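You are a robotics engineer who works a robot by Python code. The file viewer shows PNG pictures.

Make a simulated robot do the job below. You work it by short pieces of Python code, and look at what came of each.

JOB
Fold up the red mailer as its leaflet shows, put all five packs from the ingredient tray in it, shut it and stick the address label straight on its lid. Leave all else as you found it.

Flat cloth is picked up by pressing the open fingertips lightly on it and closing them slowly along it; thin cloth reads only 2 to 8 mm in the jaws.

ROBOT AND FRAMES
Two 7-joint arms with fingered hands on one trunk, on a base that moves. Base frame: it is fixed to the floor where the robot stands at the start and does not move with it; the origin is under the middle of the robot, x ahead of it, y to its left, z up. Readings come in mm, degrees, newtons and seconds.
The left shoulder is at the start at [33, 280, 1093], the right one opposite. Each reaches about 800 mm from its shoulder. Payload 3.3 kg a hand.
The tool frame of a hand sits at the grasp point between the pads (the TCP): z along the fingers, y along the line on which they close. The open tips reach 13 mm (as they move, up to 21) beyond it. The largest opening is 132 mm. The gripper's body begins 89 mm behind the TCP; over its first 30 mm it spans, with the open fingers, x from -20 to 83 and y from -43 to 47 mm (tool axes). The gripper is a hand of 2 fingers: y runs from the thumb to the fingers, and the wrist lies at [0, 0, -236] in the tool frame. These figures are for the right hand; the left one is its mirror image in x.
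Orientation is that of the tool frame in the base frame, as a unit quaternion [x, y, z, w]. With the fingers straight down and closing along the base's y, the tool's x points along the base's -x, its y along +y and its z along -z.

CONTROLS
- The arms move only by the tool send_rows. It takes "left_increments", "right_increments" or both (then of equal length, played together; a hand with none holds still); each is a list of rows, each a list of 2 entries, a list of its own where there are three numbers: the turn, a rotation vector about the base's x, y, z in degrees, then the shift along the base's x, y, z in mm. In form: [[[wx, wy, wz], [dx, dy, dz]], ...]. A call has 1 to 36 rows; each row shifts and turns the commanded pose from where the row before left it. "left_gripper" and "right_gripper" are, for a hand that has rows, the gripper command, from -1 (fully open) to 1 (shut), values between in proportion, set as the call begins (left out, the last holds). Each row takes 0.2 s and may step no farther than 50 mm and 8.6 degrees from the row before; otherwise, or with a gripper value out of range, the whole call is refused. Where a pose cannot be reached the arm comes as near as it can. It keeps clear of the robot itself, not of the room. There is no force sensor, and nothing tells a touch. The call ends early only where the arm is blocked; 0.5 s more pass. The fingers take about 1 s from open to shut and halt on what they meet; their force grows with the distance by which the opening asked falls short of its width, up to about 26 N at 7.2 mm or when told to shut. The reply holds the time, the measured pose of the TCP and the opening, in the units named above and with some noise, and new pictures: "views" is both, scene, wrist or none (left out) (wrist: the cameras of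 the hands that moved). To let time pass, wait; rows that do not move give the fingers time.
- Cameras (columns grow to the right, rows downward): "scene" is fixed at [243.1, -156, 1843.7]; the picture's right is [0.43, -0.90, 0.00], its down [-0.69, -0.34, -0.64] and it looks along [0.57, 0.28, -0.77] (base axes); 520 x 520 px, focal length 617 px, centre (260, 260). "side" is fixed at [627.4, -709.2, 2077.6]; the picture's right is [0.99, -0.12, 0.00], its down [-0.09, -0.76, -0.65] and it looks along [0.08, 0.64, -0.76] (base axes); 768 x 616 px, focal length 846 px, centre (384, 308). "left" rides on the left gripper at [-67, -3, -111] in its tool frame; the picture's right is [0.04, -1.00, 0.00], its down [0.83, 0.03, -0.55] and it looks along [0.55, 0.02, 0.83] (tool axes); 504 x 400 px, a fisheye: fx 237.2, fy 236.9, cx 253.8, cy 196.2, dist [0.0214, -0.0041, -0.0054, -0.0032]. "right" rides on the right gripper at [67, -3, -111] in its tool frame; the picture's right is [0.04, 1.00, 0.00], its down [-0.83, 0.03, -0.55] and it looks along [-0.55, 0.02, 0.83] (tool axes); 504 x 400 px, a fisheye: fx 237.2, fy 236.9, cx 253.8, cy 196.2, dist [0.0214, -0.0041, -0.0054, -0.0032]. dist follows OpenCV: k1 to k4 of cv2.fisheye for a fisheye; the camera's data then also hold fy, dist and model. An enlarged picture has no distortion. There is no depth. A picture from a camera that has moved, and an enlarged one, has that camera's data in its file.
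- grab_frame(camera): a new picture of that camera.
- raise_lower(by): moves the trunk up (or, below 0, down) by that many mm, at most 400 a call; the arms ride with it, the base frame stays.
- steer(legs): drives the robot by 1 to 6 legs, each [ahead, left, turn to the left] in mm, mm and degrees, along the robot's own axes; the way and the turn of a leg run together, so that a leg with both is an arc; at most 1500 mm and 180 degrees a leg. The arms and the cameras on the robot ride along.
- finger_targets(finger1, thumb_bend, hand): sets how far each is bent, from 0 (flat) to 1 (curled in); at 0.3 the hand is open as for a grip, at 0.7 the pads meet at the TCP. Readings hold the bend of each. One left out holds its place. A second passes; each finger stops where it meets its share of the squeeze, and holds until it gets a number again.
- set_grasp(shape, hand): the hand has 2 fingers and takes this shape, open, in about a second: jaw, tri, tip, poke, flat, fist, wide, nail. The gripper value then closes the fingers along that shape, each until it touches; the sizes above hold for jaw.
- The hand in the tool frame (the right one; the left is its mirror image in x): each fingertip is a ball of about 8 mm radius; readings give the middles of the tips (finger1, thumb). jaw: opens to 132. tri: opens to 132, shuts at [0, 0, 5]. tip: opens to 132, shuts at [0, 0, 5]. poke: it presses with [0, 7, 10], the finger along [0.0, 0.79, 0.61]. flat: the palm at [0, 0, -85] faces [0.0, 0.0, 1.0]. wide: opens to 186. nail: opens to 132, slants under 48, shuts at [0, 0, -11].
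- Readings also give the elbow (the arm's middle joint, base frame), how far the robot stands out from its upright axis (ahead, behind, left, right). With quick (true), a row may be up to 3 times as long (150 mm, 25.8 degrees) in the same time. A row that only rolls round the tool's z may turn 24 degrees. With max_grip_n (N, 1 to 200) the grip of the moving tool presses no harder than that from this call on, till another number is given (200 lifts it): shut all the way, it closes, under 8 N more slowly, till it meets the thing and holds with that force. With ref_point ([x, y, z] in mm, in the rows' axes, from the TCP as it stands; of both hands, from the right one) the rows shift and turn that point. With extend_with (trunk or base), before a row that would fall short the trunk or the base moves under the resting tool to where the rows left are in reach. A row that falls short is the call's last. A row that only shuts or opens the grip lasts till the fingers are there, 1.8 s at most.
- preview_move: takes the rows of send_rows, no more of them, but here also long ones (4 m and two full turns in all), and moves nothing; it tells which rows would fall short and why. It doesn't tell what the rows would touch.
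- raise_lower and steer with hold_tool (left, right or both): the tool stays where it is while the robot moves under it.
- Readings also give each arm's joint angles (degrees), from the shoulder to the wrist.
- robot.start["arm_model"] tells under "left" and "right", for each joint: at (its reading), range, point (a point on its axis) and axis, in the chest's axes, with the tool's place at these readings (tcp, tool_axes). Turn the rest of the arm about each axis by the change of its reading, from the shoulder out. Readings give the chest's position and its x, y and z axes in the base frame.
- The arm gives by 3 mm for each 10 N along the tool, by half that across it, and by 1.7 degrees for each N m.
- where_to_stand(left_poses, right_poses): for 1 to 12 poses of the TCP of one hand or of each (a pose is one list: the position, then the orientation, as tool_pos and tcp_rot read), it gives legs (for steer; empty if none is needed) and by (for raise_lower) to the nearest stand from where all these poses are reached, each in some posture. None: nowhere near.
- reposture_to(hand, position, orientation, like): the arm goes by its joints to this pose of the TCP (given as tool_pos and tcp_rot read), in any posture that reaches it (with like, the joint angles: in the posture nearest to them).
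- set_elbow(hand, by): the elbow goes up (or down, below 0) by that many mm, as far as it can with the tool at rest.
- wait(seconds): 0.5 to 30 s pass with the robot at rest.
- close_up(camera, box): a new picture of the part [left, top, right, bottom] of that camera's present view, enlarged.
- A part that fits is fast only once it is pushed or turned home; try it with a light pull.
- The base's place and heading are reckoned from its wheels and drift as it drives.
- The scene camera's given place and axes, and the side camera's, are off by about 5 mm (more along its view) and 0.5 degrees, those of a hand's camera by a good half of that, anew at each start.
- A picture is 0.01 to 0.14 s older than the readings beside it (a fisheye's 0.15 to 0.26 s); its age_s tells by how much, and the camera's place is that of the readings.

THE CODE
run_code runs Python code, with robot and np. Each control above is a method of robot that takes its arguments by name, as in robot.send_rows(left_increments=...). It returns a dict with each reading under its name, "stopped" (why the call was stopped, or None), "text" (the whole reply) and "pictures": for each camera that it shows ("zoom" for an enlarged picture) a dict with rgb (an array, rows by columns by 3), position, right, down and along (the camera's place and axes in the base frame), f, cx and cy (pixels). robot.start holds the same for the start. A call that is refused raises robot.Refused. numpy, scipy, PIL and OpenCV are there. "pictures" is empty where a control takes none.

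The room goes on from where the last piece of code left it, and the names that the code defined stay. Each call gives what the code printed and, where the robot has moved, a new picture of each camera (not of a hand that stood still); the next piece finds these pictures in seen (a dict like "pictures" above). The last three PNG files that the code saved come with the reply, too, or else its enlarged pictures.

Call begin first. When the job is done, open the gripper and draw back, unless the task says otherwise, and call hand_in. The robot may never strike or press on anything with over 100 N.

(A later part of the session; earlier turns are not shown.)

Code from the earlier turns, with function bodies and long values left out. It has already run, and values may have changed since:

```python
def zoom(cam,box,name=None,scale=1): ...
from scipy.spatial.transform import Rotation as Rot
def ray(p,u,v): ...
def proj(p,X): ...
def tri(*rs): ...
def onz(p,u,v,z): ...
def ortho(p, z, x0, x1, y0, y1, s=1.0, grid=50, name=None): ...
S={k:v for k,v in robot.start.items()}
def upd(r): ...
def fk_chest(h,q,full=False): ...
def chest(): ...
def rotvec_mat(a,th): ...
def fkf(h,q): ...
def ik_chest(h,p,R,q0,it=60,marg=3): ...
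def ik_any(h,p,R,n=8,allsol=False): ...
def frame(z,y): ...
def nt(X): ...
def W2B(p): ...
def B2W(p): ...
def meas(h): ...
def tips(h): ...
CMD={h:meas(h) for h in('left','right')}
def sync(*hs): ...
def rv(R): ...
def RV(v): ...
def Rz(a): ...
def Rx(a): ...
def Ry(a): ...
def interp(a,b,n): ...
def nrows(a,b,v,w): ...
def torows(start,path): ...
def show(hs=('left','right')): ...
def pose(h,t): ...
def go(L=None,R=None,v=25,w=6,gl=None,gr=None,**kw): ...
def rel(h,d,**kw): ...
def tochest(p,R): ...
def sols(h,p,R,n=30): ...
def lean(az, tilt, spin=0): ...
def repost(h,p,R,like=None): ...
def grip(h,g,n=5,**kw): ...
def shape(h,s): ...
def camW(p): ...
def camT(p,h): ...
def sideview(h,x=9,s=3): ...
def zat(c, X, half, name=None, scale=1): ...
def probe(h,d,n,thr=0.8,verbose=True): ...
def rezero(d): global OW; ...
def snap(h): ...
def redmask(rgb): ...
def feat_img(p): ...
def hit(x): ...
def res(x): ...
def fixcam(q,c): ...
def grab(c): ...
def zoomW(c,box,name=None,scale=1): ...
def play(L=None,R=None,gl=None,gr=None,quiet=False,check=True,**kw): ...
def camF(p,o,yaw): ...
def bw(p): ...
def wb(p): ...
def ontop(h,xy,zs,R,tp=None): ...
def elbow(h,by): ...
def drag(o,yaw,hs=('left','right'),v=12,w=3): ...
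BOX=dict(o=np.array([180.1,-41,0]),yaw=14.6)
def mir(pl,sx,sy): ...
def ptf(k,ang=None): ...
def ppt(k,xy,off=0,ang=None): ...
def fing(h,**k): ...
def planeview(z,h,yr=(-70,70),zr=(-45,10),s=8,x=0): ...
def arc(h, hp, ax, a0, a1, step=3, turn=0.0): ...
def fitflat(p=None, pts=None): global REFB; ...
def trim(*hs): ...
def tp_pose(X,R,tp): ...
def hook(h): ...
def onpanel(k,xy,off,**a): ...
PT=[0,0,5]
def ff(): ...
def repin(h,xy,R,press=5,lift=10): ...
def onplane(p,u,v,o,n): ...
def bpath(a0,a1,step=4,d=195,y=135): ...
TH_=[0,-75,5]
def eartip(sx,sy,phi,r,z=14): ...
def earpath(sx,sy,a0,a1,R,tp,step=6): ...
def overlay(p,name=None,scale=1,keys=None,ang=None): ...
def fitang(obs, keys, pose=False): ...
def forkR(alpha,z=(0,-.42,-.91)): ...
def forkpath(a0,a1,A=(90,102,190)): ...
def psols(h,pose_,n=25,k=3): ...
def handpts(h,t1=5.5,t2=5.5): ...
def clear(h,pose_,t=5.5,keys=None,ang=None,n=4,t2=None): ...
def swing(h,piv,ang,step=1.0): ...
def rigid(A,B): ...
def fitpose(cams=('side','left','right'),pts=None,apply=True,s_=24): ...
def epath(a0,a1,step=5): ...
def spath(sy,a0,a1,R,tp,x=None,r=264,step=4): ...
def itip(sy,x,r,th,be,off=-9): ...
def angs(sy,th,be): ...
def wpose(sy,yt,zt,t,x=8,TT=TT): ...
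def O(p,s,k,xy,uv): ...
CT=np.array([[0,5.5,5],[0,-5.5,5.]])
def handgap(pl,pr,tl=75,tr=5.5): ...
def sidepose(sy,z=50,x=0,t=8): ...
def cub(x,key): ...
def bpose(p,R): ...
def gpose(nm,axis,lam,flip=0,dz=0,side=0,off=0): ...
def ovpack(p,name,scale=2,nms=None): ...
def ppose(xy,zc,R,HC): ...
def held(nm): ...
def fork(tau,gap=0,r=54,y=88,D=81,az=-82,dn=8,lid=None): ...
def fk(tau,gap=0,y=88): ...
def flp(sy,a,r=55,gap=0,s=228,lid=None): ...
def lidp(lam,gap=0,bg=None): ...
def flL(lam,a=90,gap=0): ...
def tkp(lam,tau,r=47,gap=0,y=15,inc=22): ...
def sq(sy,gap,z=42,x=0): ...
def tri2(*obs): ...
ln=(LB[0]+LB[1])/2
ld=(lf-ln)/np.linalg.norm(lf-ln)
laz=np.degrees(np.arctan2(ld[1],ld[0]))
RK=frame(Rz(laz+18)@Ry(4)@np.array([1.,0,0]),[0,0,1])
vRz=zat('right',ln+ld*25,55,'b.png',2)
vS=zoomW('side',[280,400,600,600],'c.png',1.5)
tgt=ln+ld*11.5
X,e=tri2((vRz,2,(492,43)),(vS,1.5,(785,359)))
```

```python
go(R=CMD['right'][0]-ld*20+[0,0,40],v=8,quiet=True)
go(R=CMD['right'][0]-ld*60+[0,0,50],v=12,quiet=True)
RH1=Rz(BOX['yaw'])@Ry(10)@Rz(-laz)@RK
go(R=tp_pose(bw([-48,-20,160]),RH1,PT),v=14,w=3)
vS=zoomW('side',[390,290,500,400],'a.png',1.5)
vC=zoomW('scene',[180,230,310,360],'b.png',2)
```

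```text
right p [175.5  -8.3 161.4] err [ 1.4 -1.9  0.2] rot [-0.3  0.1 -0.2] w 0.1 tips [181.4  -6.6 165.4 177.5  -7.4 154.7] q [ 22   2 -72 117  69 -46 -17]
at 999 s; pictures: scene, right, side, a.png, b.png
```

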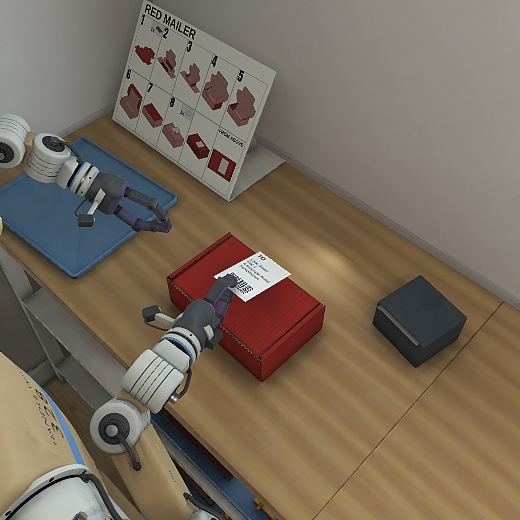

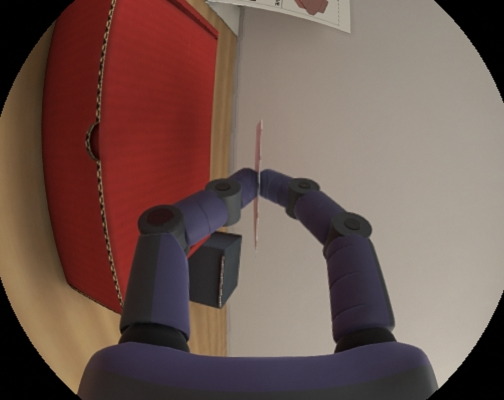

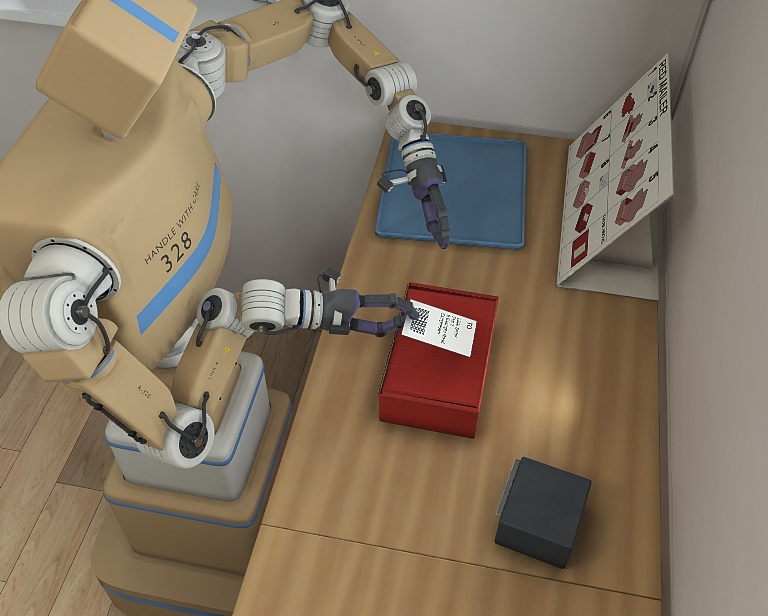

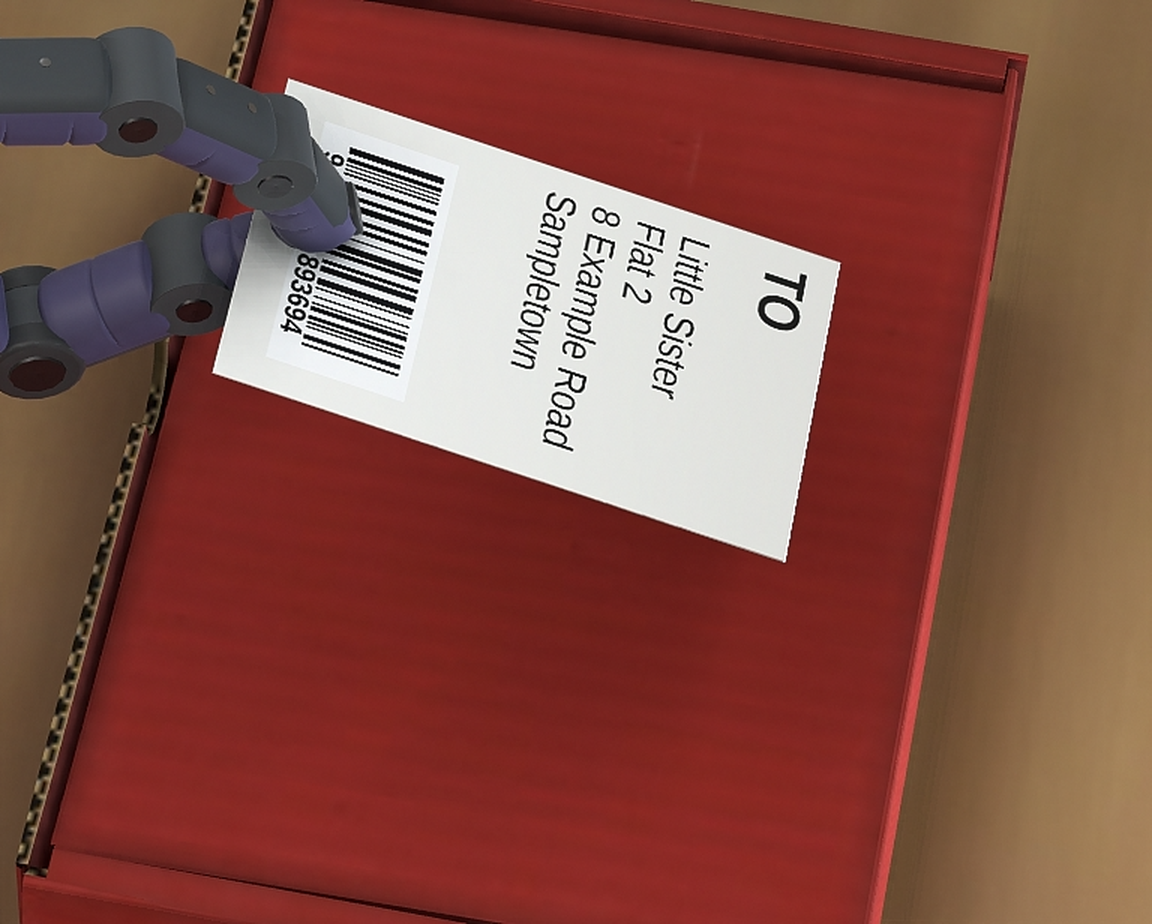

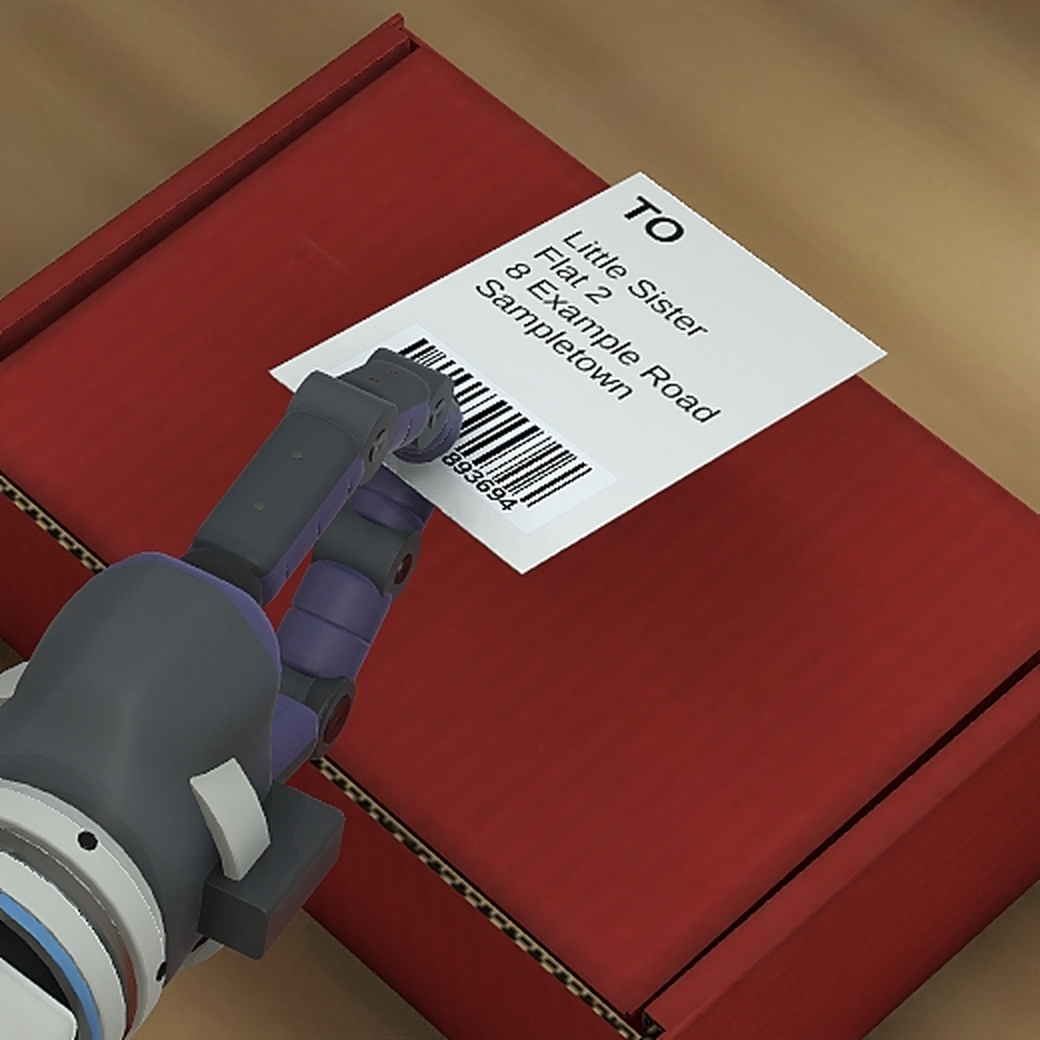

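```python
uvS={'nl':(289,79),'fl':(840,263),'fr':(785,562),'nr':(213,374)}
uvC={'nl':(269,373),'fl':(641,172),'fr':(887,353),'nr':(522,573)}
LC={}
for k in uvS:
    X,res=tri2((vS,1.5,uvS[k]),(vC,2,uvC[k]))
    LC[k]=X
    print(k,np.round(X,1),np.round(wb(X),1),res)
print(BOX)
print(meas('right') if True else None)
```

```text
nl [169.   29.4 164. ] [-58.1  14.2 164. ] 0.17548033880363467
fl [279.6  27.5 137.3] [ 52.5  13.3 137.3] 0.06485343808739799
fr [279.2 -47.9 138.7] [ 52.8 -62.1 138.7] 0.12864336885194347
nr [168.6 -46.7 166.2] [-57.7 -61.9 166.2] 0.1474564501132124
{'o': array([227. ,  14.7,   0. ]), 'yaw': np.float64(-0.5358543985009379)}
(array([175.5,  -8.3, 161.4]), array([[-0.3,  0.2,  0.9],
       [ 1. ,  0. ,  0.3],
       [ 0. ,  1. , -0.2]]))
at 999 s; pictures: none, as the robot has not moved
```

```python
p,R=meas('right')
P4=np.array([LC[k] for k in('nl','fl','fr','nr')])
c=P4.mean(0); ex=(P4[1]+P4[2]-P4[0]-P4[3]); ex/=np.linalg.norm(ex)
ey=(P4[0]+P4[1]-P4[2]-P4[3]); ey-=ex*(ey@ex); ey/=np.linalg.norm(ey); ez=np.cross(ex,ey)
RLab=np.stack([ex,ey,ez],1)
LAB_t=R.T@(c-p); LAB_R=R.T@RLab
np.set_printoptions(precision=3,suppress=True)
print(c,RLab,LAB_t,LAB_R)
print('tips',tips('right'), (tips('right')-c)@RLab)
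print('cmd',CMD['right'][0],p, np.degrees(Rot.from_matrix(R@CMD['right'][1].T).as_rotvec()))
np.set_printoptions(precision=1,suppress=True)
a=zoomW('side',[300,200,620,500],'a.png',1)
b=zoomW('scene',[60,100,460,500],'b.png',1)
print(S['left_joints'] if 'left_joints' in S else S.keys())
```

```text
[224.088  -9.434 151.549] [[ 0.971  0.008  0.238]
 [-0.014  1.     0.022]
 [-0.238 -0.025  0.971]] [-15.789   2.116  46.954] [[-0.31   0.951  0.   ]
 [ 0.003  0.001  1.   ]
 [ 0.951  0.31  -0.003]]
tips [[181.38   -6.612 165.364]
 [177.515  -7.449 154.697]] [[-44.803   2.127   3.307]
 [-46.009   1.524  -7.989]]
cmd [174.149  -6.379 161.167] [175.506  -8.311 161.4  ] [-0.258  0.119 -0.151]
dict_keys(['stopped', 'text', 't', 'left_tool_pos', 'left_tcp_rot', 'left_width', 'left_shape', 'left_bend', 'left_fingertips', 'left_joint angles', 'left_elbow', 'right_tool_pos', 'right_tcp_rot', 'right_width', 'right_shape', 'right_bend', 'right_fingertips', 'right_joint angles', 'right_elbow', 'trunk travel left (down, up)', 'robot x, y, heading', 'stands out', 'chest position', 'chest axes', 'pictures', 'arm_model', "right joints allow a turn about the tool's z of", "left joints allow a turn about the tool's z of", 'taken', 'right hand out of reach, approached as far as the arm can', 'left hand out of reach, approached as far as the arm can'])
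at 999 s; pictures: a.png, b.png
```

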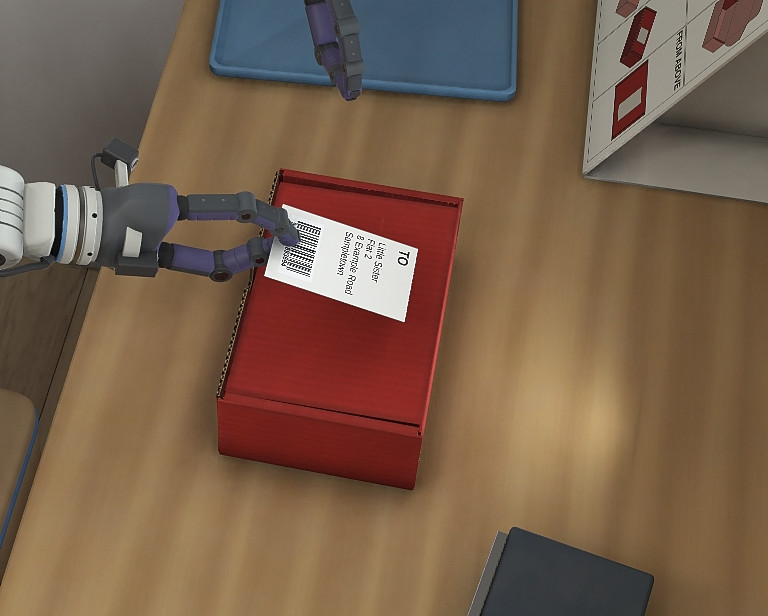

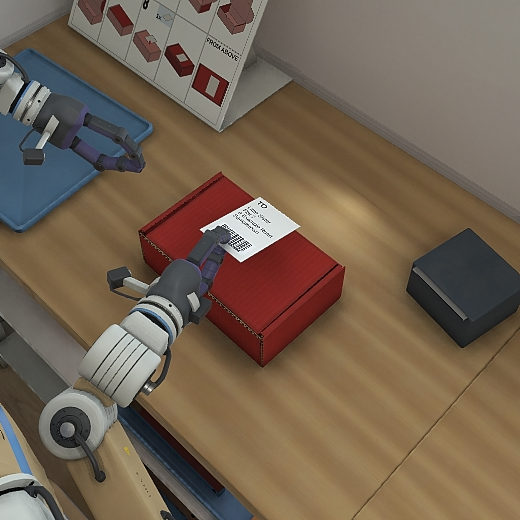

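```python
z1=zoomW('scene',[160,110,280,230],'a.png',2)
```

```text
at 999 s; pictures: a.png
```

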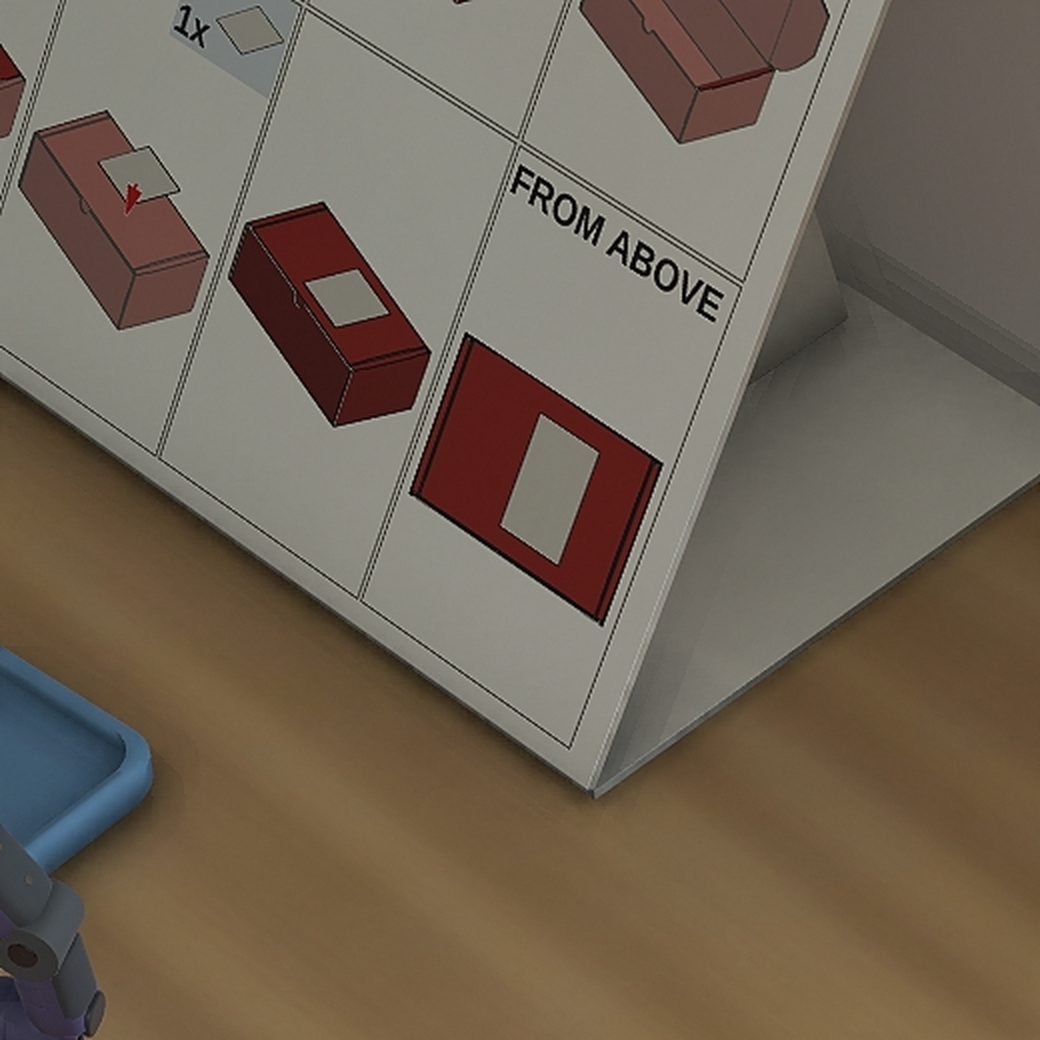

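```python
print(S['left_joint angles'],S['right_joint angles'])
print([j['range'] for j in robot.start['arm_model']['left']['joints']] if 'joints' in robot.start['arm_model']['left'] else robot.start['arm_model']['left'])
def labpose(th,far,yaw=0):
    RL=Rz(BOX['yaw']+yaw)@Ry(th); c=bw(far)-RL[:,0]*57
    R=RL@LAB_R.T; return (c-R@LAB_t,R)
for th in (18,20,22,24):
    P=labpose(th,(56.5,-19.6,77.5))
    print(th,np.round(P[0],1),clear('right',P,n=3))
```

```text
[82.7, 62.9, -99.1, 105.9, -17.9, 11.9, 73.3] [21.5, 2.4, -71.6, 117.2, 69.2, -46.4, -17.4]
{'at': [149.51, 10.39, -123.55, 81.18, -83.77, 56.29, -123.2], 'range': [[-66.0, 170.0], [-23.0, 147.0], [-147.0, 147.0], [2.0, 144.0], [-84.0, 84.0], [-115.0, 115.0], [-172.0, 172.0]], 'point': [[16.0, 214.2, 0.8], [16.0, 280.3, 0.7], [59.3, 296.0, 74.9], [176.1, 309.6, 243.9], [310.9, 163.3, 264.9], [362.8, 195.5, 229.2], [366.6, 195.5, 174.3]], 'axis': [[0.0, -1.0, 0.0], [-0.8635, 0.0, 0.5043], [-0.496, -0.1804, -0.8494], [0.6694, 0.5436, -0.5064], [-0.4054, -0.304, -0.8621], [-0.5462, 0.8368, -0.0382], [-0.0696, 0.0001, 0.9976]], 'slides': [False, False, False, False, False, False, False], 'tcp': [379.2, 195.5, -6.6], 'tool_axes': [[-0.9976, 0.0, -0.0696], [0.0, 1.0, -0.0001], [0.0696, -0.0001, -0.9976]]}
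18 [181.3  -4.  108.5] [(-3.5, 'F', 'th1'), (-1.6, 'lid', 'th1'), (-1.6, 'tuck', 'th1')]
20 [182.5  -4.  112.1] [(1.3, 'F', 'th1'), (3.0, 'lid', 'th1'), (3.0, 'tuck', 'th1')]
22 [183.8  -4.  115.6] [(6.1, 'F', 'th1'), (7.5, 'lid', 'th1'), (7.5, 'tuck', 'th1')]
24 [185.1  -4.1 119. ] [(10.9, 'F', 'th1'), (11.7, 'lid', 'th1'), (11.7, 'tuck', 'th1')]
at 999 s; pictures: none, as the robot has not moved
```

```python
TH=22
PR=labpose(TH,(56.5,-19.6,77.5))
RL=Rz(BOX['yaw'])@Ry(TH); cL=bw((56.5,-19.6,77.5))-RL[:,0]*57
def labclear(h,P):
    out=[]
    for a,r,nm in handpts(h):
        if 'tip' in nm: continue
        l=(P[0]+P[1]@a-cL)@RL
        d=np.linalg.norm([max(0,abs(l[0])-57),max(0,abs(l[1])-38),l[2]])-r
        out.append((round(d,1),nm))
    return sorted(out)[:2]
tipc=cL+RL[:,0]*(57-9)+RL[:,2]*8.2
print('tip centre',wb(tipc))
for az,tilt,spin in [(-62,60,208),(-62,45,208),(-75,50,195),(-90,50,180),(-90,45,170),(-75,45,185),(-60,45,190),(-75,55,180),(-90,55,165)]:
    Rl=lean(az,tilt,spin); P=tp_pose(tipc,Rl,PT)
    t=np.array(CT)@Rl.T
    print(az,tilt,spin,'tips',np.round(t[0]-t[1],1),labclear('left',P),handgap(P,PR,5.5,5.5),[c for c in clear('left',P,n=3)])
    psols('left',P,k=1)
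psols('right',PR,k=2);
```

```text
tip centre [ 51.2 -19.6  88.5]
-62 60 208 tips [ 2.6 -4.9  9.5] [(np.float64(-7.9), 'th0'), (np.float64(-7.8), 'th0')] (37, 'cam', 'f10') [(-9.8, 'lid', 'th0'), (22.5, 'B', 'thtip'), (38.7, 'fL', 'palm')]
[(45, [73, 22, -90, 74, -20, 3, 72], [10, 368, 291])]
-62 45 208 tips [ 3.7 -6.9  7.8] [(np.float64(-8.5), 'th1'), (np.float64(-8.5), 'th1')] (26, 'cam', 'f11') [(-3.9, 'lid', 'th0'), (22.5, 'B', 'f1tip'), (66.4, 'fL', 'th2')]
[(36, [86, 13, -100, 67, -34, 6, 84], [32, 326, 349])]
-75 50 195 tips [ 1.8 -6.8  8.4] [(np.float64(-8.5), 'th0'), (np.float64(-8.5), 'th1')] (50, 'cam', 'f10') [(-5.9, 'lid', 'th0'), (22.2, 'B', 'thtip'), (53.6, 'fL', 'palm')]
[(25, [91, 10, -122, 58, -9, 28, 88], [34, 314, 364])]
-90 50 180 tips [-0.  -7.1  8.4] [(np.float64(-7.3), 'th0'), (np.float64(-6.7), 'th0')] (71, 'f11', 'f1tip') [(-5.8, 'lid', 'th0'), (20.0, 'B', 'th0'), (52.1, 'fL', 'palm')]
[(16, [84, -3, -131, 22, 2, 61, 88], [29, 249, 323])]
-90 45 170 tips [-1.9 -7.7  7.7] [(np.float64(-4.0), 'th0'), (np.float64(-4.0), 'th0')] (66, 'f11', 'f1tip') [(-3.6, 'lid', 'th0'), (16.7, 'B', 'th1'), (59.2, 'fL', 'th2')]
[(13, [86, -5, -134, 23, -2, 60, 78], [30, 241, 336])]
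-75 45 185 tips [ 0.1 -7.9  7.7] [(np.float64(-6.3), 'th0'), (np.float64(-5.8), 'th0')] (52, 'cam', 'f10') [(-3.6, 'lid', 'th0'), (21.1, 'B', 'th0'), (60.1, 'fL', 'th2')]
[(31, [91, 8, -115, 54, -23, 28, 72], [35, 300, 367])]
-60 45 190 tips [ 0.4 -8.2  7.3] [(np.float64(-6.7), 'th0'), (np.float64(-6.1), 'th0')] (35, 'cam', 'f11') [(-3.0, 'lid', 'th0'), (21.7, 'B', 'thtip'), (58.9, 'tuck', 'cam')]
[(36, [89, 13, -105, 70, -29, 5, 70], [33, 326, 360])]
-75 55 180 tips [-1.2 -6.6  8.7] [(np.float64(-9.0), 'th1'), (np.float64(-8.9), 'th0')] (61, 'f11', 'f10') [(-7.3, 'lid', 'th0'), (19.8, 'B', 'th0'), (43.7, 'fL', 'palm')]
[(36, [85, 14, -111, 58, -14, 27, 63], [30, 330, 338])]
-90 55 165 tips [-2.8 -6.1  8.7] [(np.float64(-6.7), 'th0'), (np.float64(-6.1), 'th0')] (64, 'f11', 'f1tip') [(-7.2, 'lid', 'th0'), (10.1, 'B', 'th1'), (42.8, 'fL', 'palm')]
[(12, [79, -4, -127, 14, 4, 66, 71], [22, 242, 300])]
[(25, [87, 8, -119, 113, -25, -82, 147], [36, -289, 345]), (22, [14, -1, -59, 112, 52, -49, -9], [-174, -248, 99])]
at 999 s; pictures: none, as the robot has not moved
```

```python
P8=labpose(TH,(56.5,-19.6,77.5+10))
go(R=(P8[0]+[0,0,15],P8[1]),v=12,w=4,quiet=True)
go(R=P8,v=5,w=3)
def labnow():
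    p,R=meas('right'); c=p+R@LAB_t; RL=R@LAB_R
    return {k:wb(c+RL@np.array([a*57,b*38,0])) for k,(a,b) in dict(nl=(-1,1),fl=(1,1),fr=(1,-1),nr=(-1,-1)).items()}
print(labnow())
vS=zoomW('side',[360,290,520,450],'a.png',1.5)
vC=zoomW('scene',[160,210,360,410],'b.png',2)
for k,v in labnow().items(): print(k,proj(vS,bw(v))[0]*1.5,proj(vC,bw(v))[0]*2)
```

```text
right p [184.6  -6.5 128. ] err [ 0.8 -2.4  2.4] rot [-0.  -0.1  0.1] w 0.1 tips [191.   -4.9 131.1 185.6  -5.4 121.1] q [ 22   3 -67 113  62 -54  -8]
{'nl': array([-48.4,  16. , 132.6]), 'fl': array([57.4, 16.1, 90.1]), 'fr': array([ 57.5, -59.9,  90.2]), 'nr': array([-48.3, -60. , 132.6])}
nl [438.9 126.8] [301.8 384.1]
fl [790.7 278.5] [524.2 288.4]
fr [752.7 486. ] [679.3 408.5]
nr [388.  331.7] [461.8 516.7]
at 1001 s; pictures: scene, right, side, a.png, b.png
```

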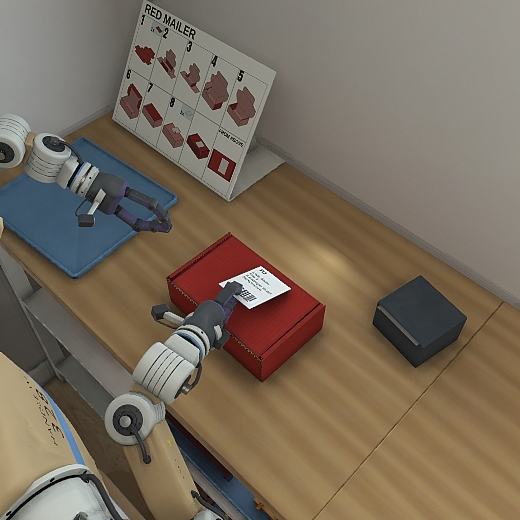

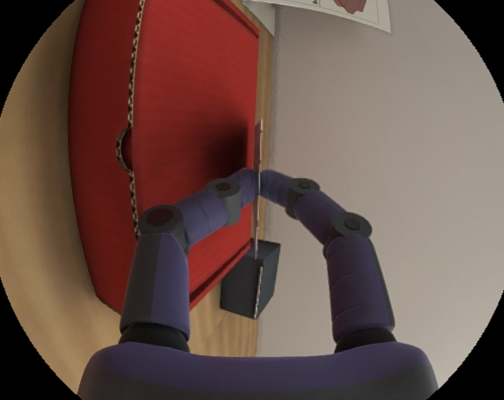

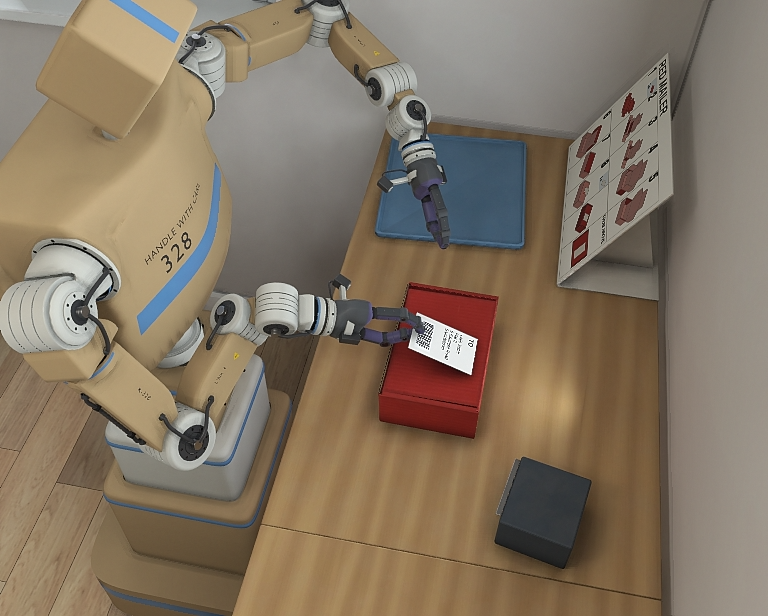

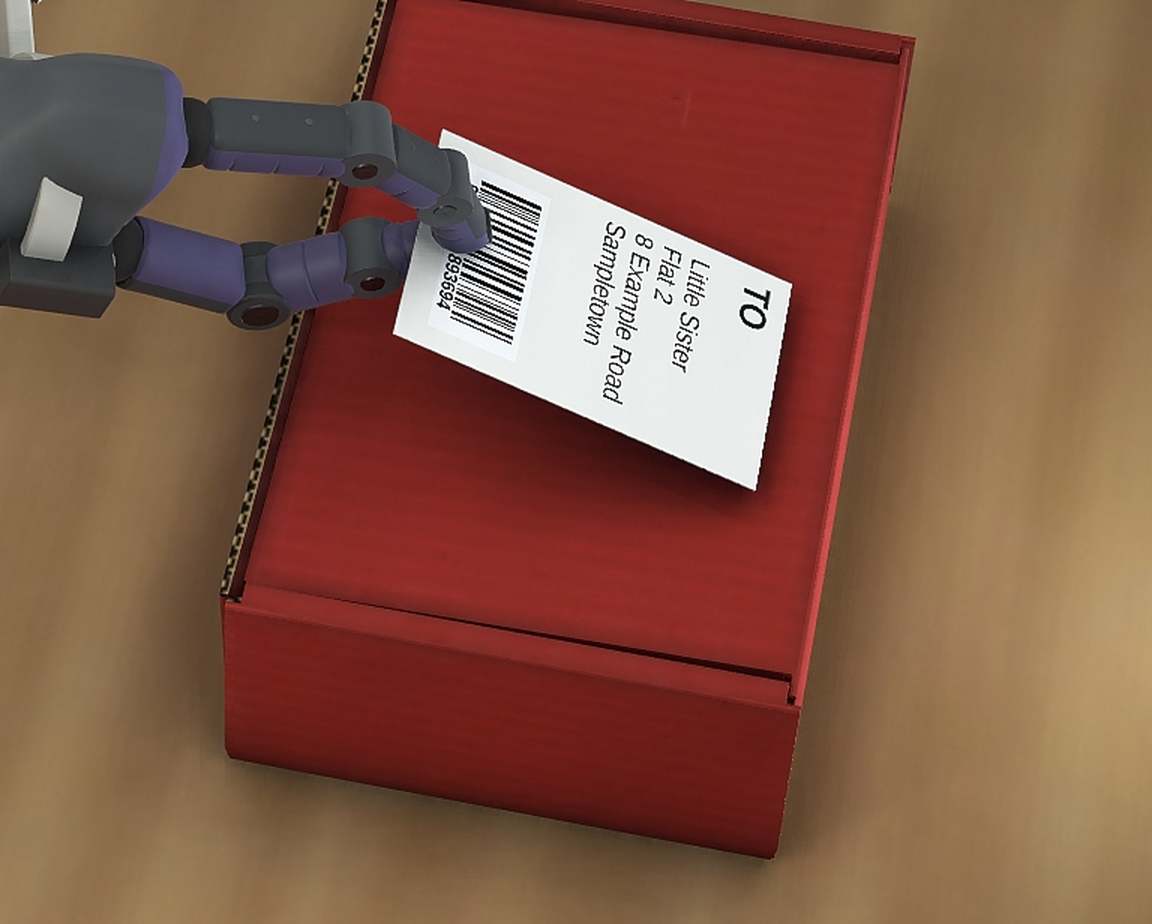

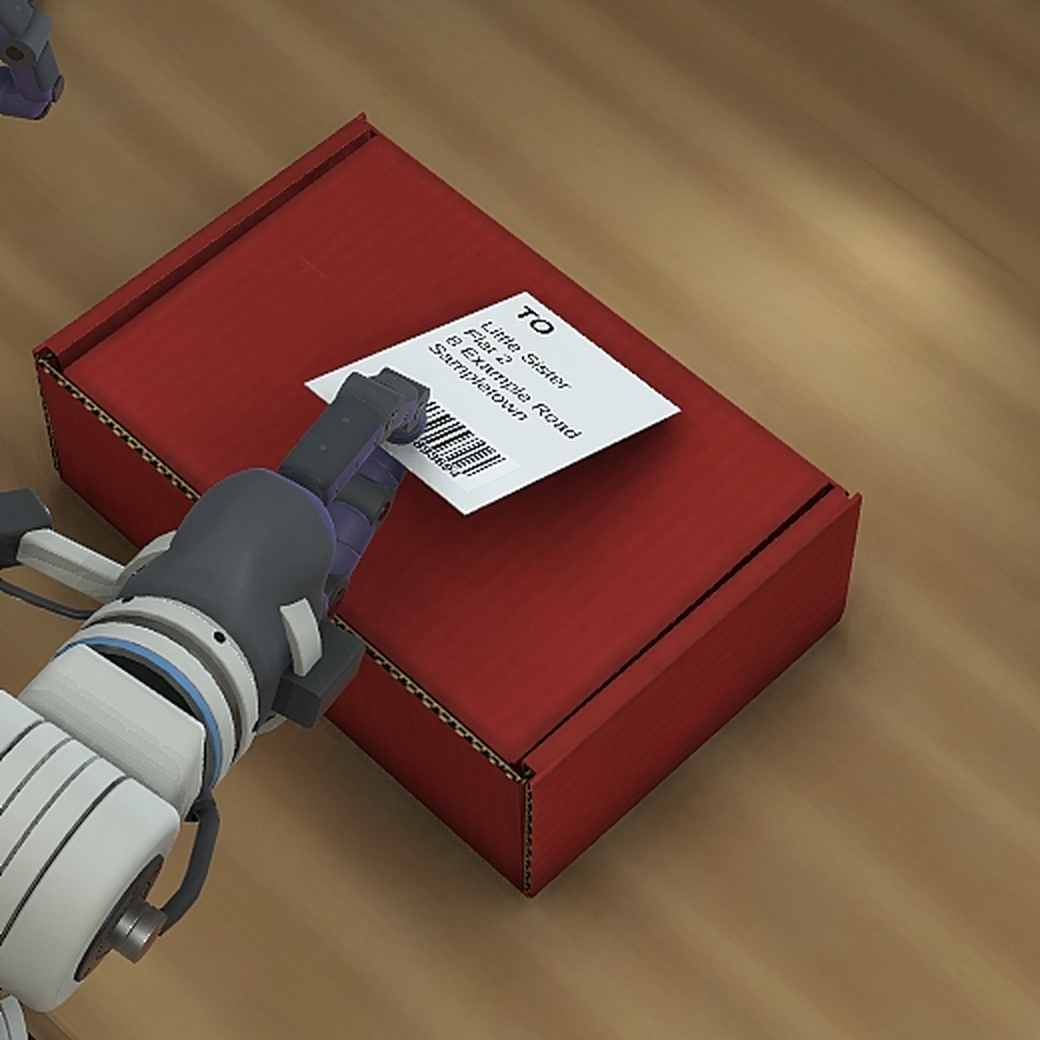

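```python
uvS={'nl':(443,129),'fl':(792,283),'fr':(755.5,490),'nr':(393,333),'Bfl':(915.5,38.5),'Bfr':(800.5,709),'Bnr':(224,602),'Bnr0':(226,757),'Bfr0':(776,858)}
uvC={'nl':(304,384),'fl':(525.5,291.5),'fr':(681.5,410),'nr':(467,515),'Bfl':(362.5,113),'Bfr':(861.5,496),'Bnr':(533,777),'Bnr0':(531,897),'Bfr0':(843,621)}
M={}
for k in uvS:
    X,res=tri2((vS,1.5,uvS[k]),(vC,2,uvC[k])); M[k]=wb(X)
    print(k,np.round(wb(X),1),round(res,2))
def ang(a,b): d=M[b]-M[a]; return np.degrees(np.arctan2(d[1],d[0]))
print(ang('nl','fl'),ang('nr','fr'),ang('fr','fl')-90,ang('nr','nl')-90,'box',ang('Bnr','Bfr'),ang('Bfr','Bfl')-90,ang('Bnr0','Bfr0'))
```

```text
nl [-47.3  16.2 131.5] 0.06
fl [57.9 15.9 88.2] 0.08
fr [ 58.4 -60.2  88.8] 0.04
nr [-46.9 -60.9 133.3] 0.16
Bfl [ 81.2 126.2  78.6] 0.02
Bfr [  80.9 -124.5   79.5] 0.49
Bnr [ -80.6 -125.1   84.1] 0.81
Bnr0 [ -80.5 -124.7    3.4] 0.56
Bfr0 [  80.4 -124.7    1.4] 0.72
-0.1612104045326564 0.380119184976126 0.35480405081611366 0.2989364363232312 box 0.20101970114952275 -0.08304388101454663 -0.010973904082497793
at 1001 s; pictures: none, as the robot has not moved
```

```python
RLH=lean(-62,58,208)
tipc=cL+RL[:,0]*(57-9)+RL[:,2]*8.2
PL=tp_pose(tipc,RLH,TH_)
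print(wb(tipc),handgap(PL,PR,75,5.5),clear('left',PL,t=75,n=3)); psols('left',PL,k=1)
go(L=(CMD['left'][0]+[10,0,70],RLH),v=20,quiet=True)
grip('left',-1,7,quiet=True)
go(L=(PL[0]+[0,0,45],RLH),v=20)
print(wb(tips('left')))
```

```text
[ 51.2 -19.6  88.5] (34, 'cam', 'f11') [(2.1, 'lid', 'thtip'), (22.6, 'B', 'thtip'), (78.4, 'floor', 'thtip')]
[(38, [82, 15, -88, 69, -30, 3, 78], [29, 333, 334])]
left p [292.6 -39.3 197.9] err [-2.  -2.5 -1.8] rot [-0.1  0.2  0.3] w 130.6 tips [314.5 -78.5 257.6 275.7  -8.2 132.6] q [ 92  16 -97  75 -26   5  90]
[[ 88.4 -92.3 257.6]
 [ 49.  -22.4 132.6]]
at 1008 s; pictures: scene, left, side
```

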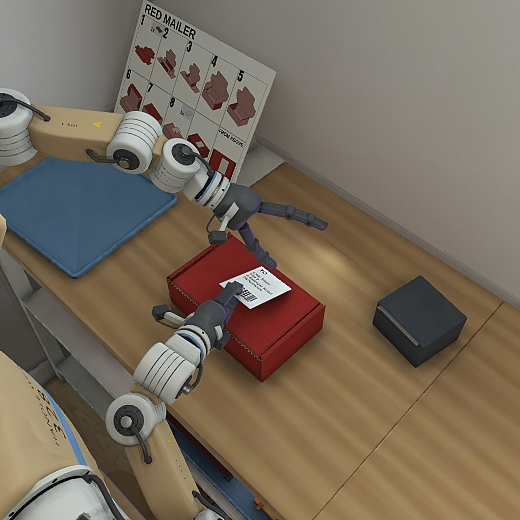

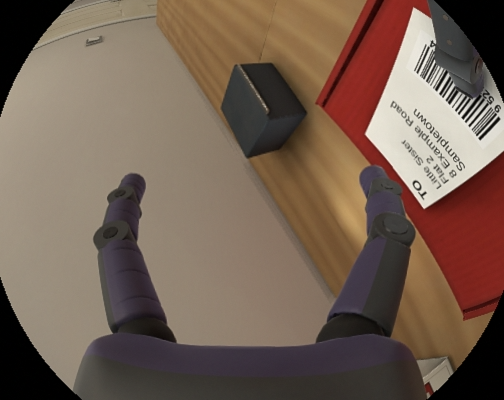

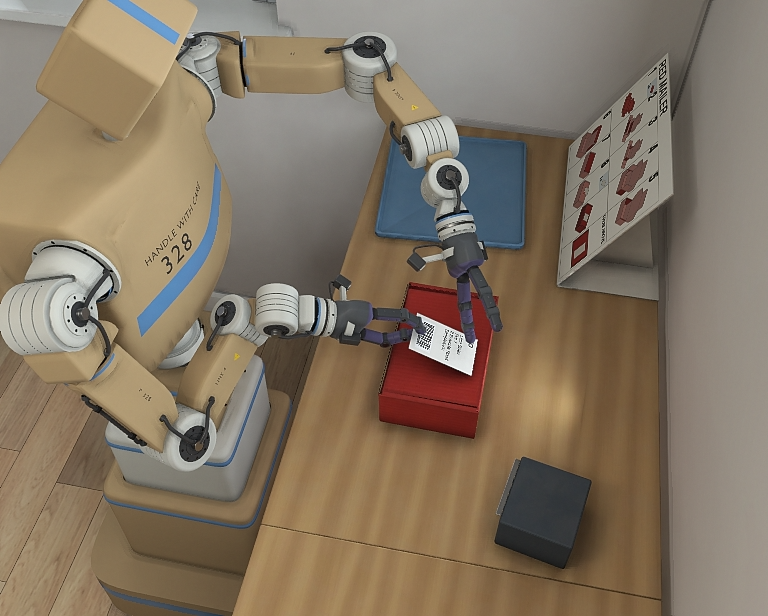

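```python
def setlab(P4):
    global LAB_t,LAB_R
    p,R=meas('right'); c=P4.mean(0); ex=(P4[1]+P4[2]-P4[0]-P4[3]); ex/=np.linalg.norm(ex)
    ey=(P4[0]+P4[1]-P4[2]-P4[3]); ey-=ex*(ey@ex); ey/=np.linalg.norm(ey)
    LAB_t=R.T@(c-p); LAB_R=R.T@np.stack([ex,ey,np.cross(ex,ey)],1)
setlab(np.array([bw(M[k]) for k in('nl','fl','fr','nr')]))
def farmid(): l=labnow(); return (l['fl']+l['fr'])/2
for zt in (82,77.5):
    d=bw((56.5,-19.6,zt))-bw(farmid()); print(d)
    rel('right',d,v=2.5,quiet=True); print(labnow())
vS=zoomW('side',[360,290,520,450],'a.png',1.5)
vC=zoomW('scene',[160,210,360,410],'b.png',2)
for k,v in labnow().items(): print(k,proj(vS,bw(v))[0]*1.5,proj(vC,bw(v))[0]*2)
```

```text
[-1.6  2.5 -6.5]
{'nl': array([-49.6,  16.5, 124.6]), 'fl': array([55.5, 17.1, 80.5]), 'fr': array([ 56.5, -58.9,  81.8]), 'nr': array([-48.7, -59.5, 125.8])}
[ 0.5  1.3 -3.6]
{'nl': array([-48.8,  19.6, 122.2]), 'fl': array([56.4, 19.8, 78.3]), 'fr': array([ 57. , -56.2,  79.4]), 'nr': array([-48.2, -56.4, 123.4])}
nl [438.7 140. ] [295.  397.3]
fl [785.7 292.9] [514.7 304.7]
fr [750.  497.2] [669.3 421.4]
nr [390.2 341.8] [454.4 526.2]
at 1010 s; pictures: scene, right, side, a.png, b.png
```

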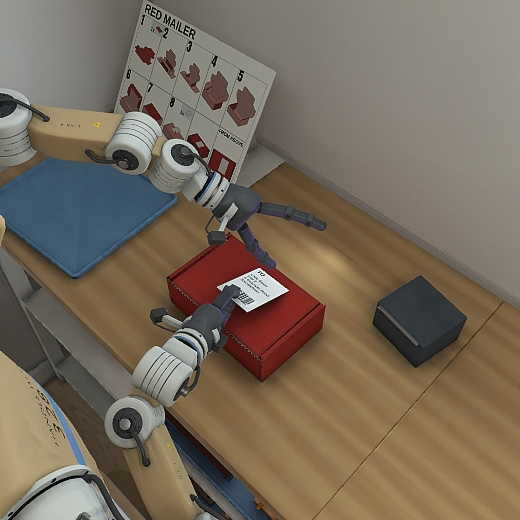

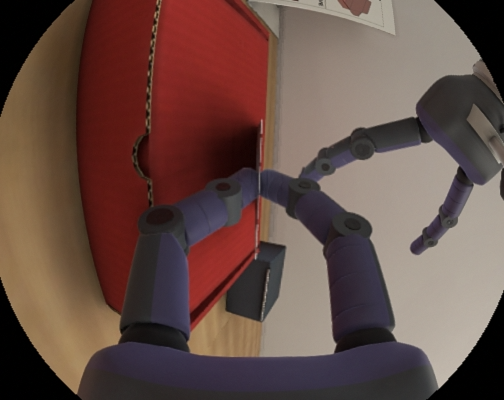

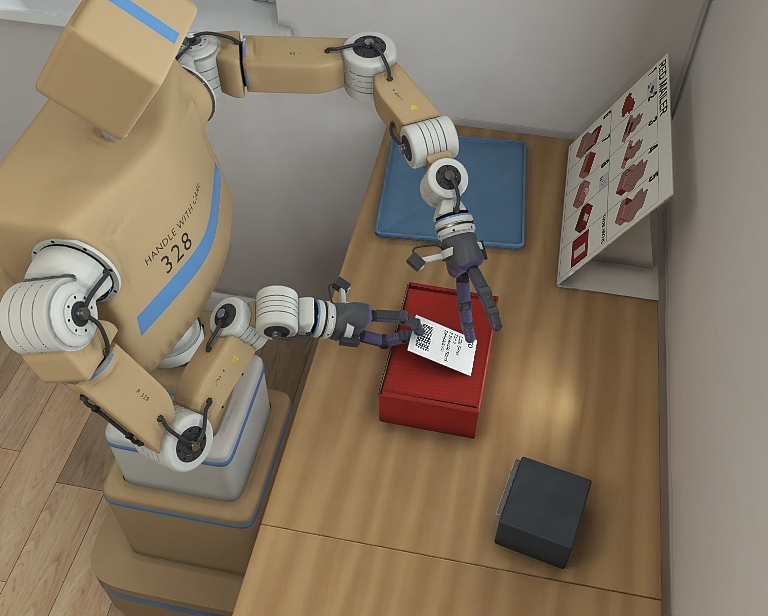

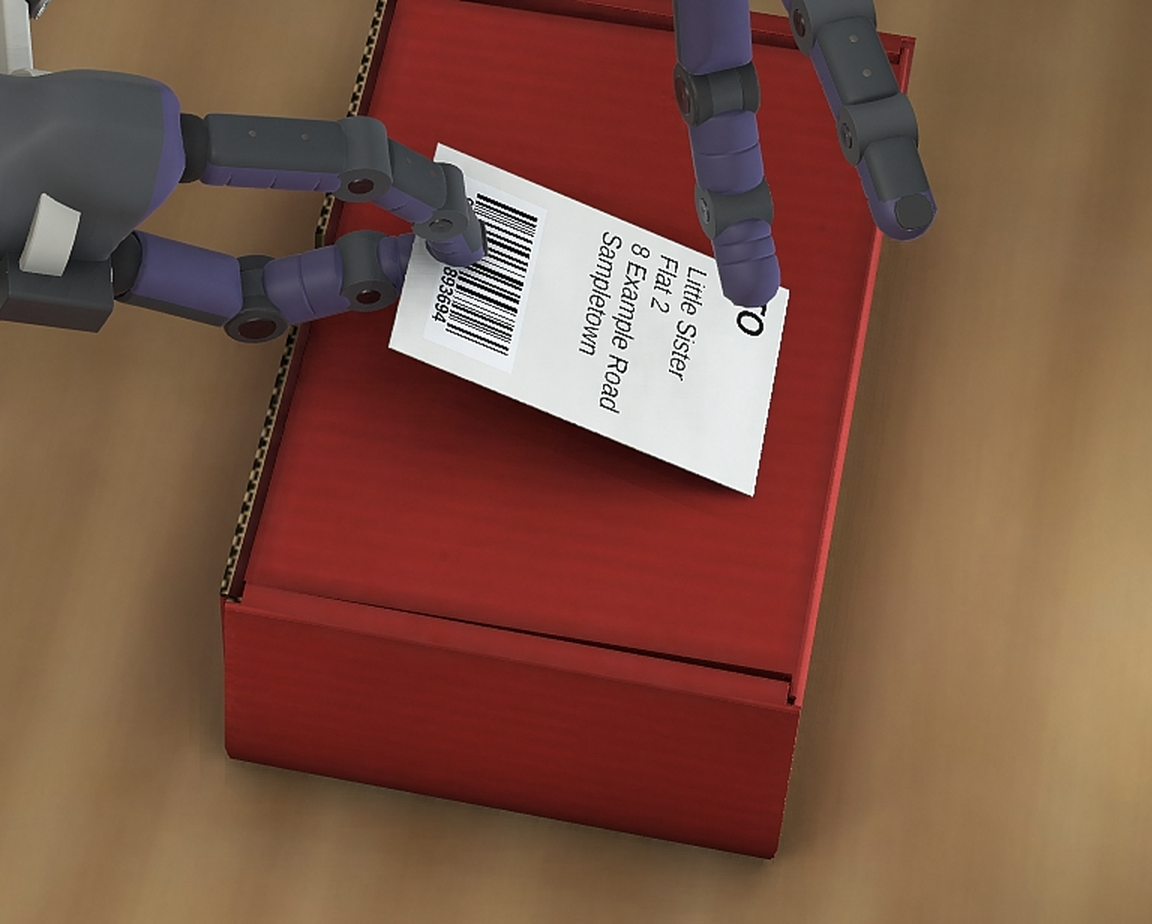

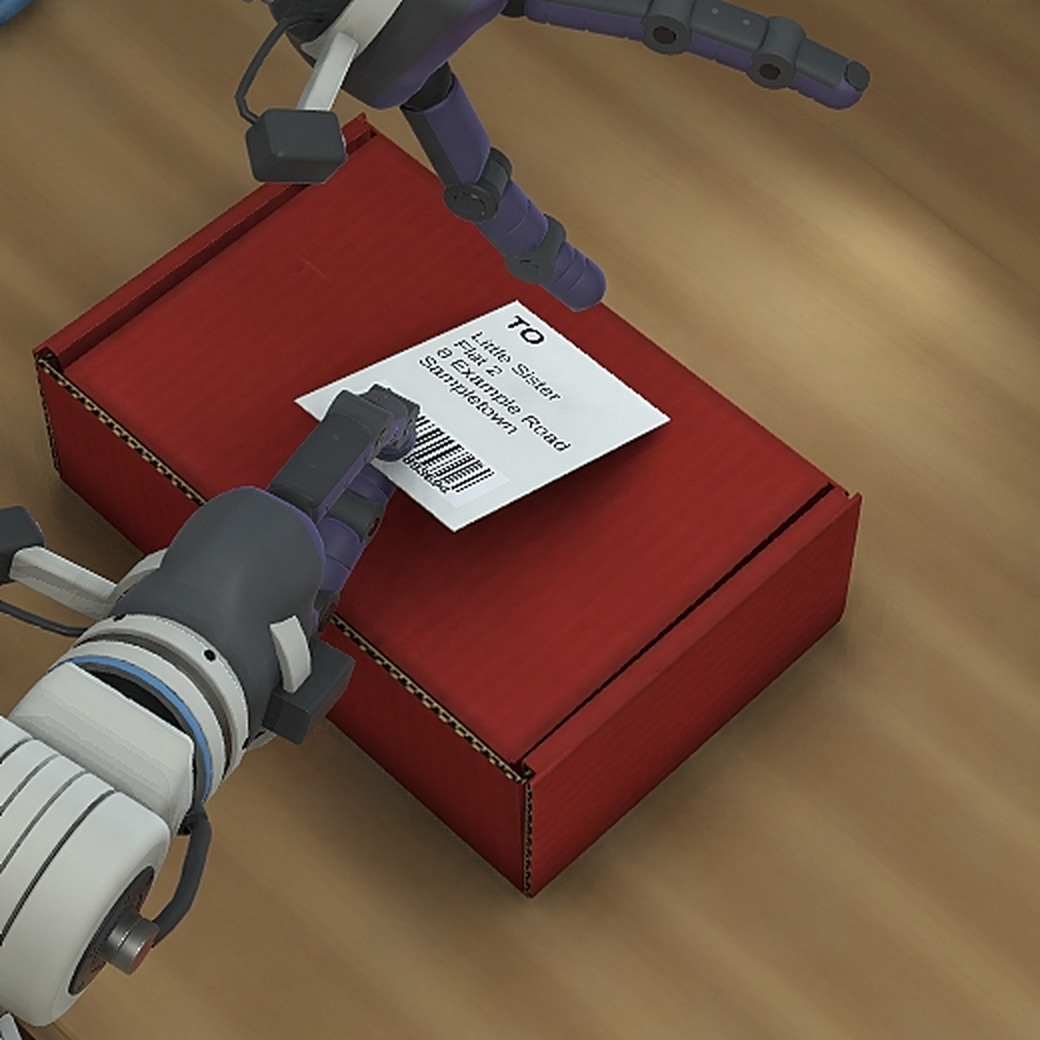

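```python
def ml(uvS,uvC):
    for k in uvS:
        X,res=tri2((vS,1.5,uvS[k]),(vC,2,uvC[k])); M[k]=wb(X)
        print(k,np.round(wb(X),1),round(res,2))
    print('yaw',np.round([ang('nl','fl'),ang('nr','fr'),ang('fr','fl')-90,ang('nr','nl')-90],2))
ml({'nl':(437.5,142.5),'fl':(789.5,290),'fr':(753,495.5),'nr':(388.5,347)},{'nl':(294,400.5),'fl':(517,300.5),'fr':(671,419),'nr':(454.5,530.5)})
z=zoomW('right',[190,90,340,300],'a.png',2)
print(wb(tips('right')))
```

```text
nl [-49.2  19.8 120.7] 0.03
fl [57.3 19.6 80.1] 0.03
fr [ 57.7 -56.2  80.4] 0.09
nr [-48.6 -56.8 121.5] 0.11
yaw [-0.1  0.3  0.3  0.5]
[[-35.2 -14.9 120.4]
 [-41.2 -15.4 112.1]]
at 1010 s; pictures: a.png
```

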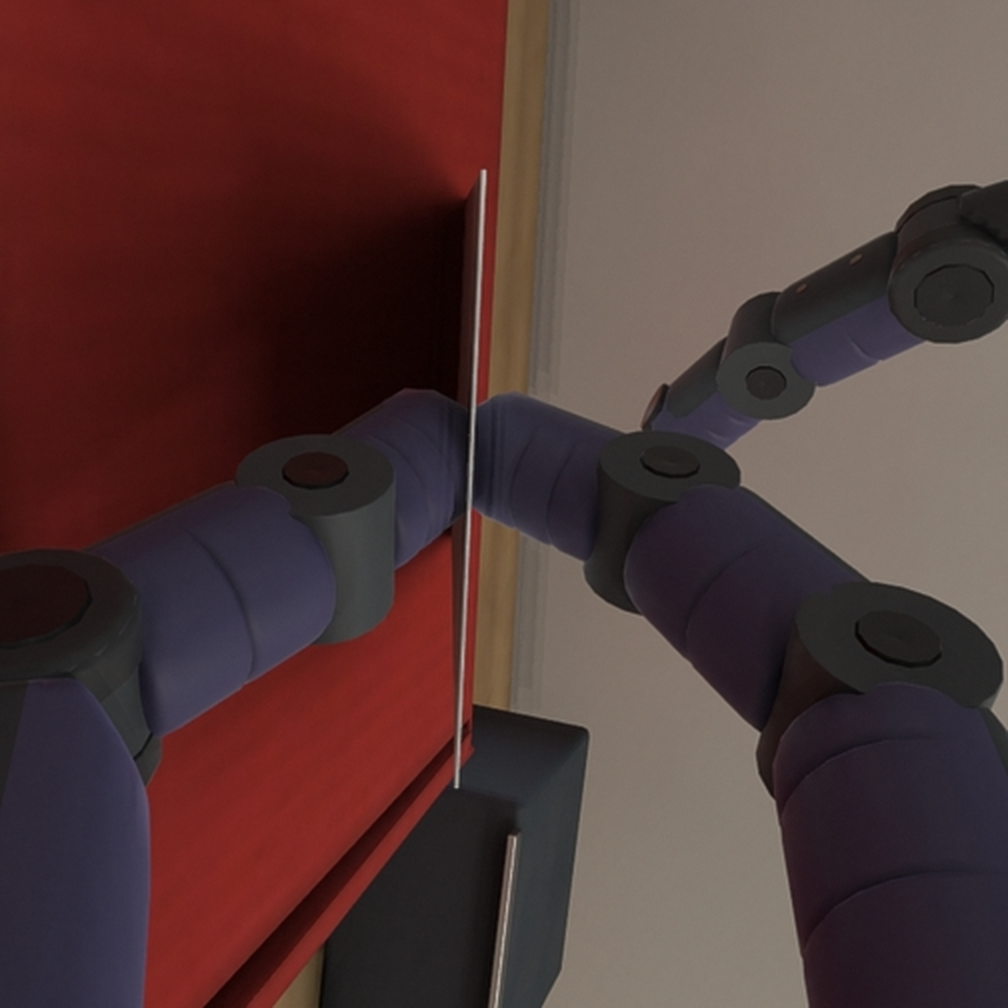

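```python
def lt(): return wb(tips('left')[1])
def lto(X,v=3,q=True):
    d=bw(X)-bw(lt()); rel('left',d,v=v,quiet=True); print('thumb',np.round(lt(),1),'cmd',np.round(wb(CMD['left'][0]+CMD['left'][1]@np.array(TH_)),1),'tool',S['left_fingertips'][1],S['left_bend'])
lto((51,-18.5,104),v=8)
lto((51,-18.5,95),v=3)
lto((51,-18.5,90),v=2)
vS=zoomW('side',[360,290,520,450],'a.png',1.5)
vC=zoomW('scene',[160,210,360,410],'b.png',2)
z=zoomW('right',[190,90,340,300],'c.png',2)
```

```text
thumb [ 52.6 -18.7 105.7] cmd [ 53.7 -16.  105.3] tool [0.1, -74.1, 4.6] [0.3, 0.31]
thumb [ 51.9 -18.3  92.8] cmd [ 52.1 -15.8  94.5] tool [0.1, -74.1, 4.6] [0.3, 0.31]
thumb [ 50.4 -19.9  92.3] cmd [ 51.2 -16.   91.7] tool [-0.1, -73.4, 4.9] [0.3, 0.31]
at 1013 s; pictures: scene, left, side, a.png, b.png, c.png
```

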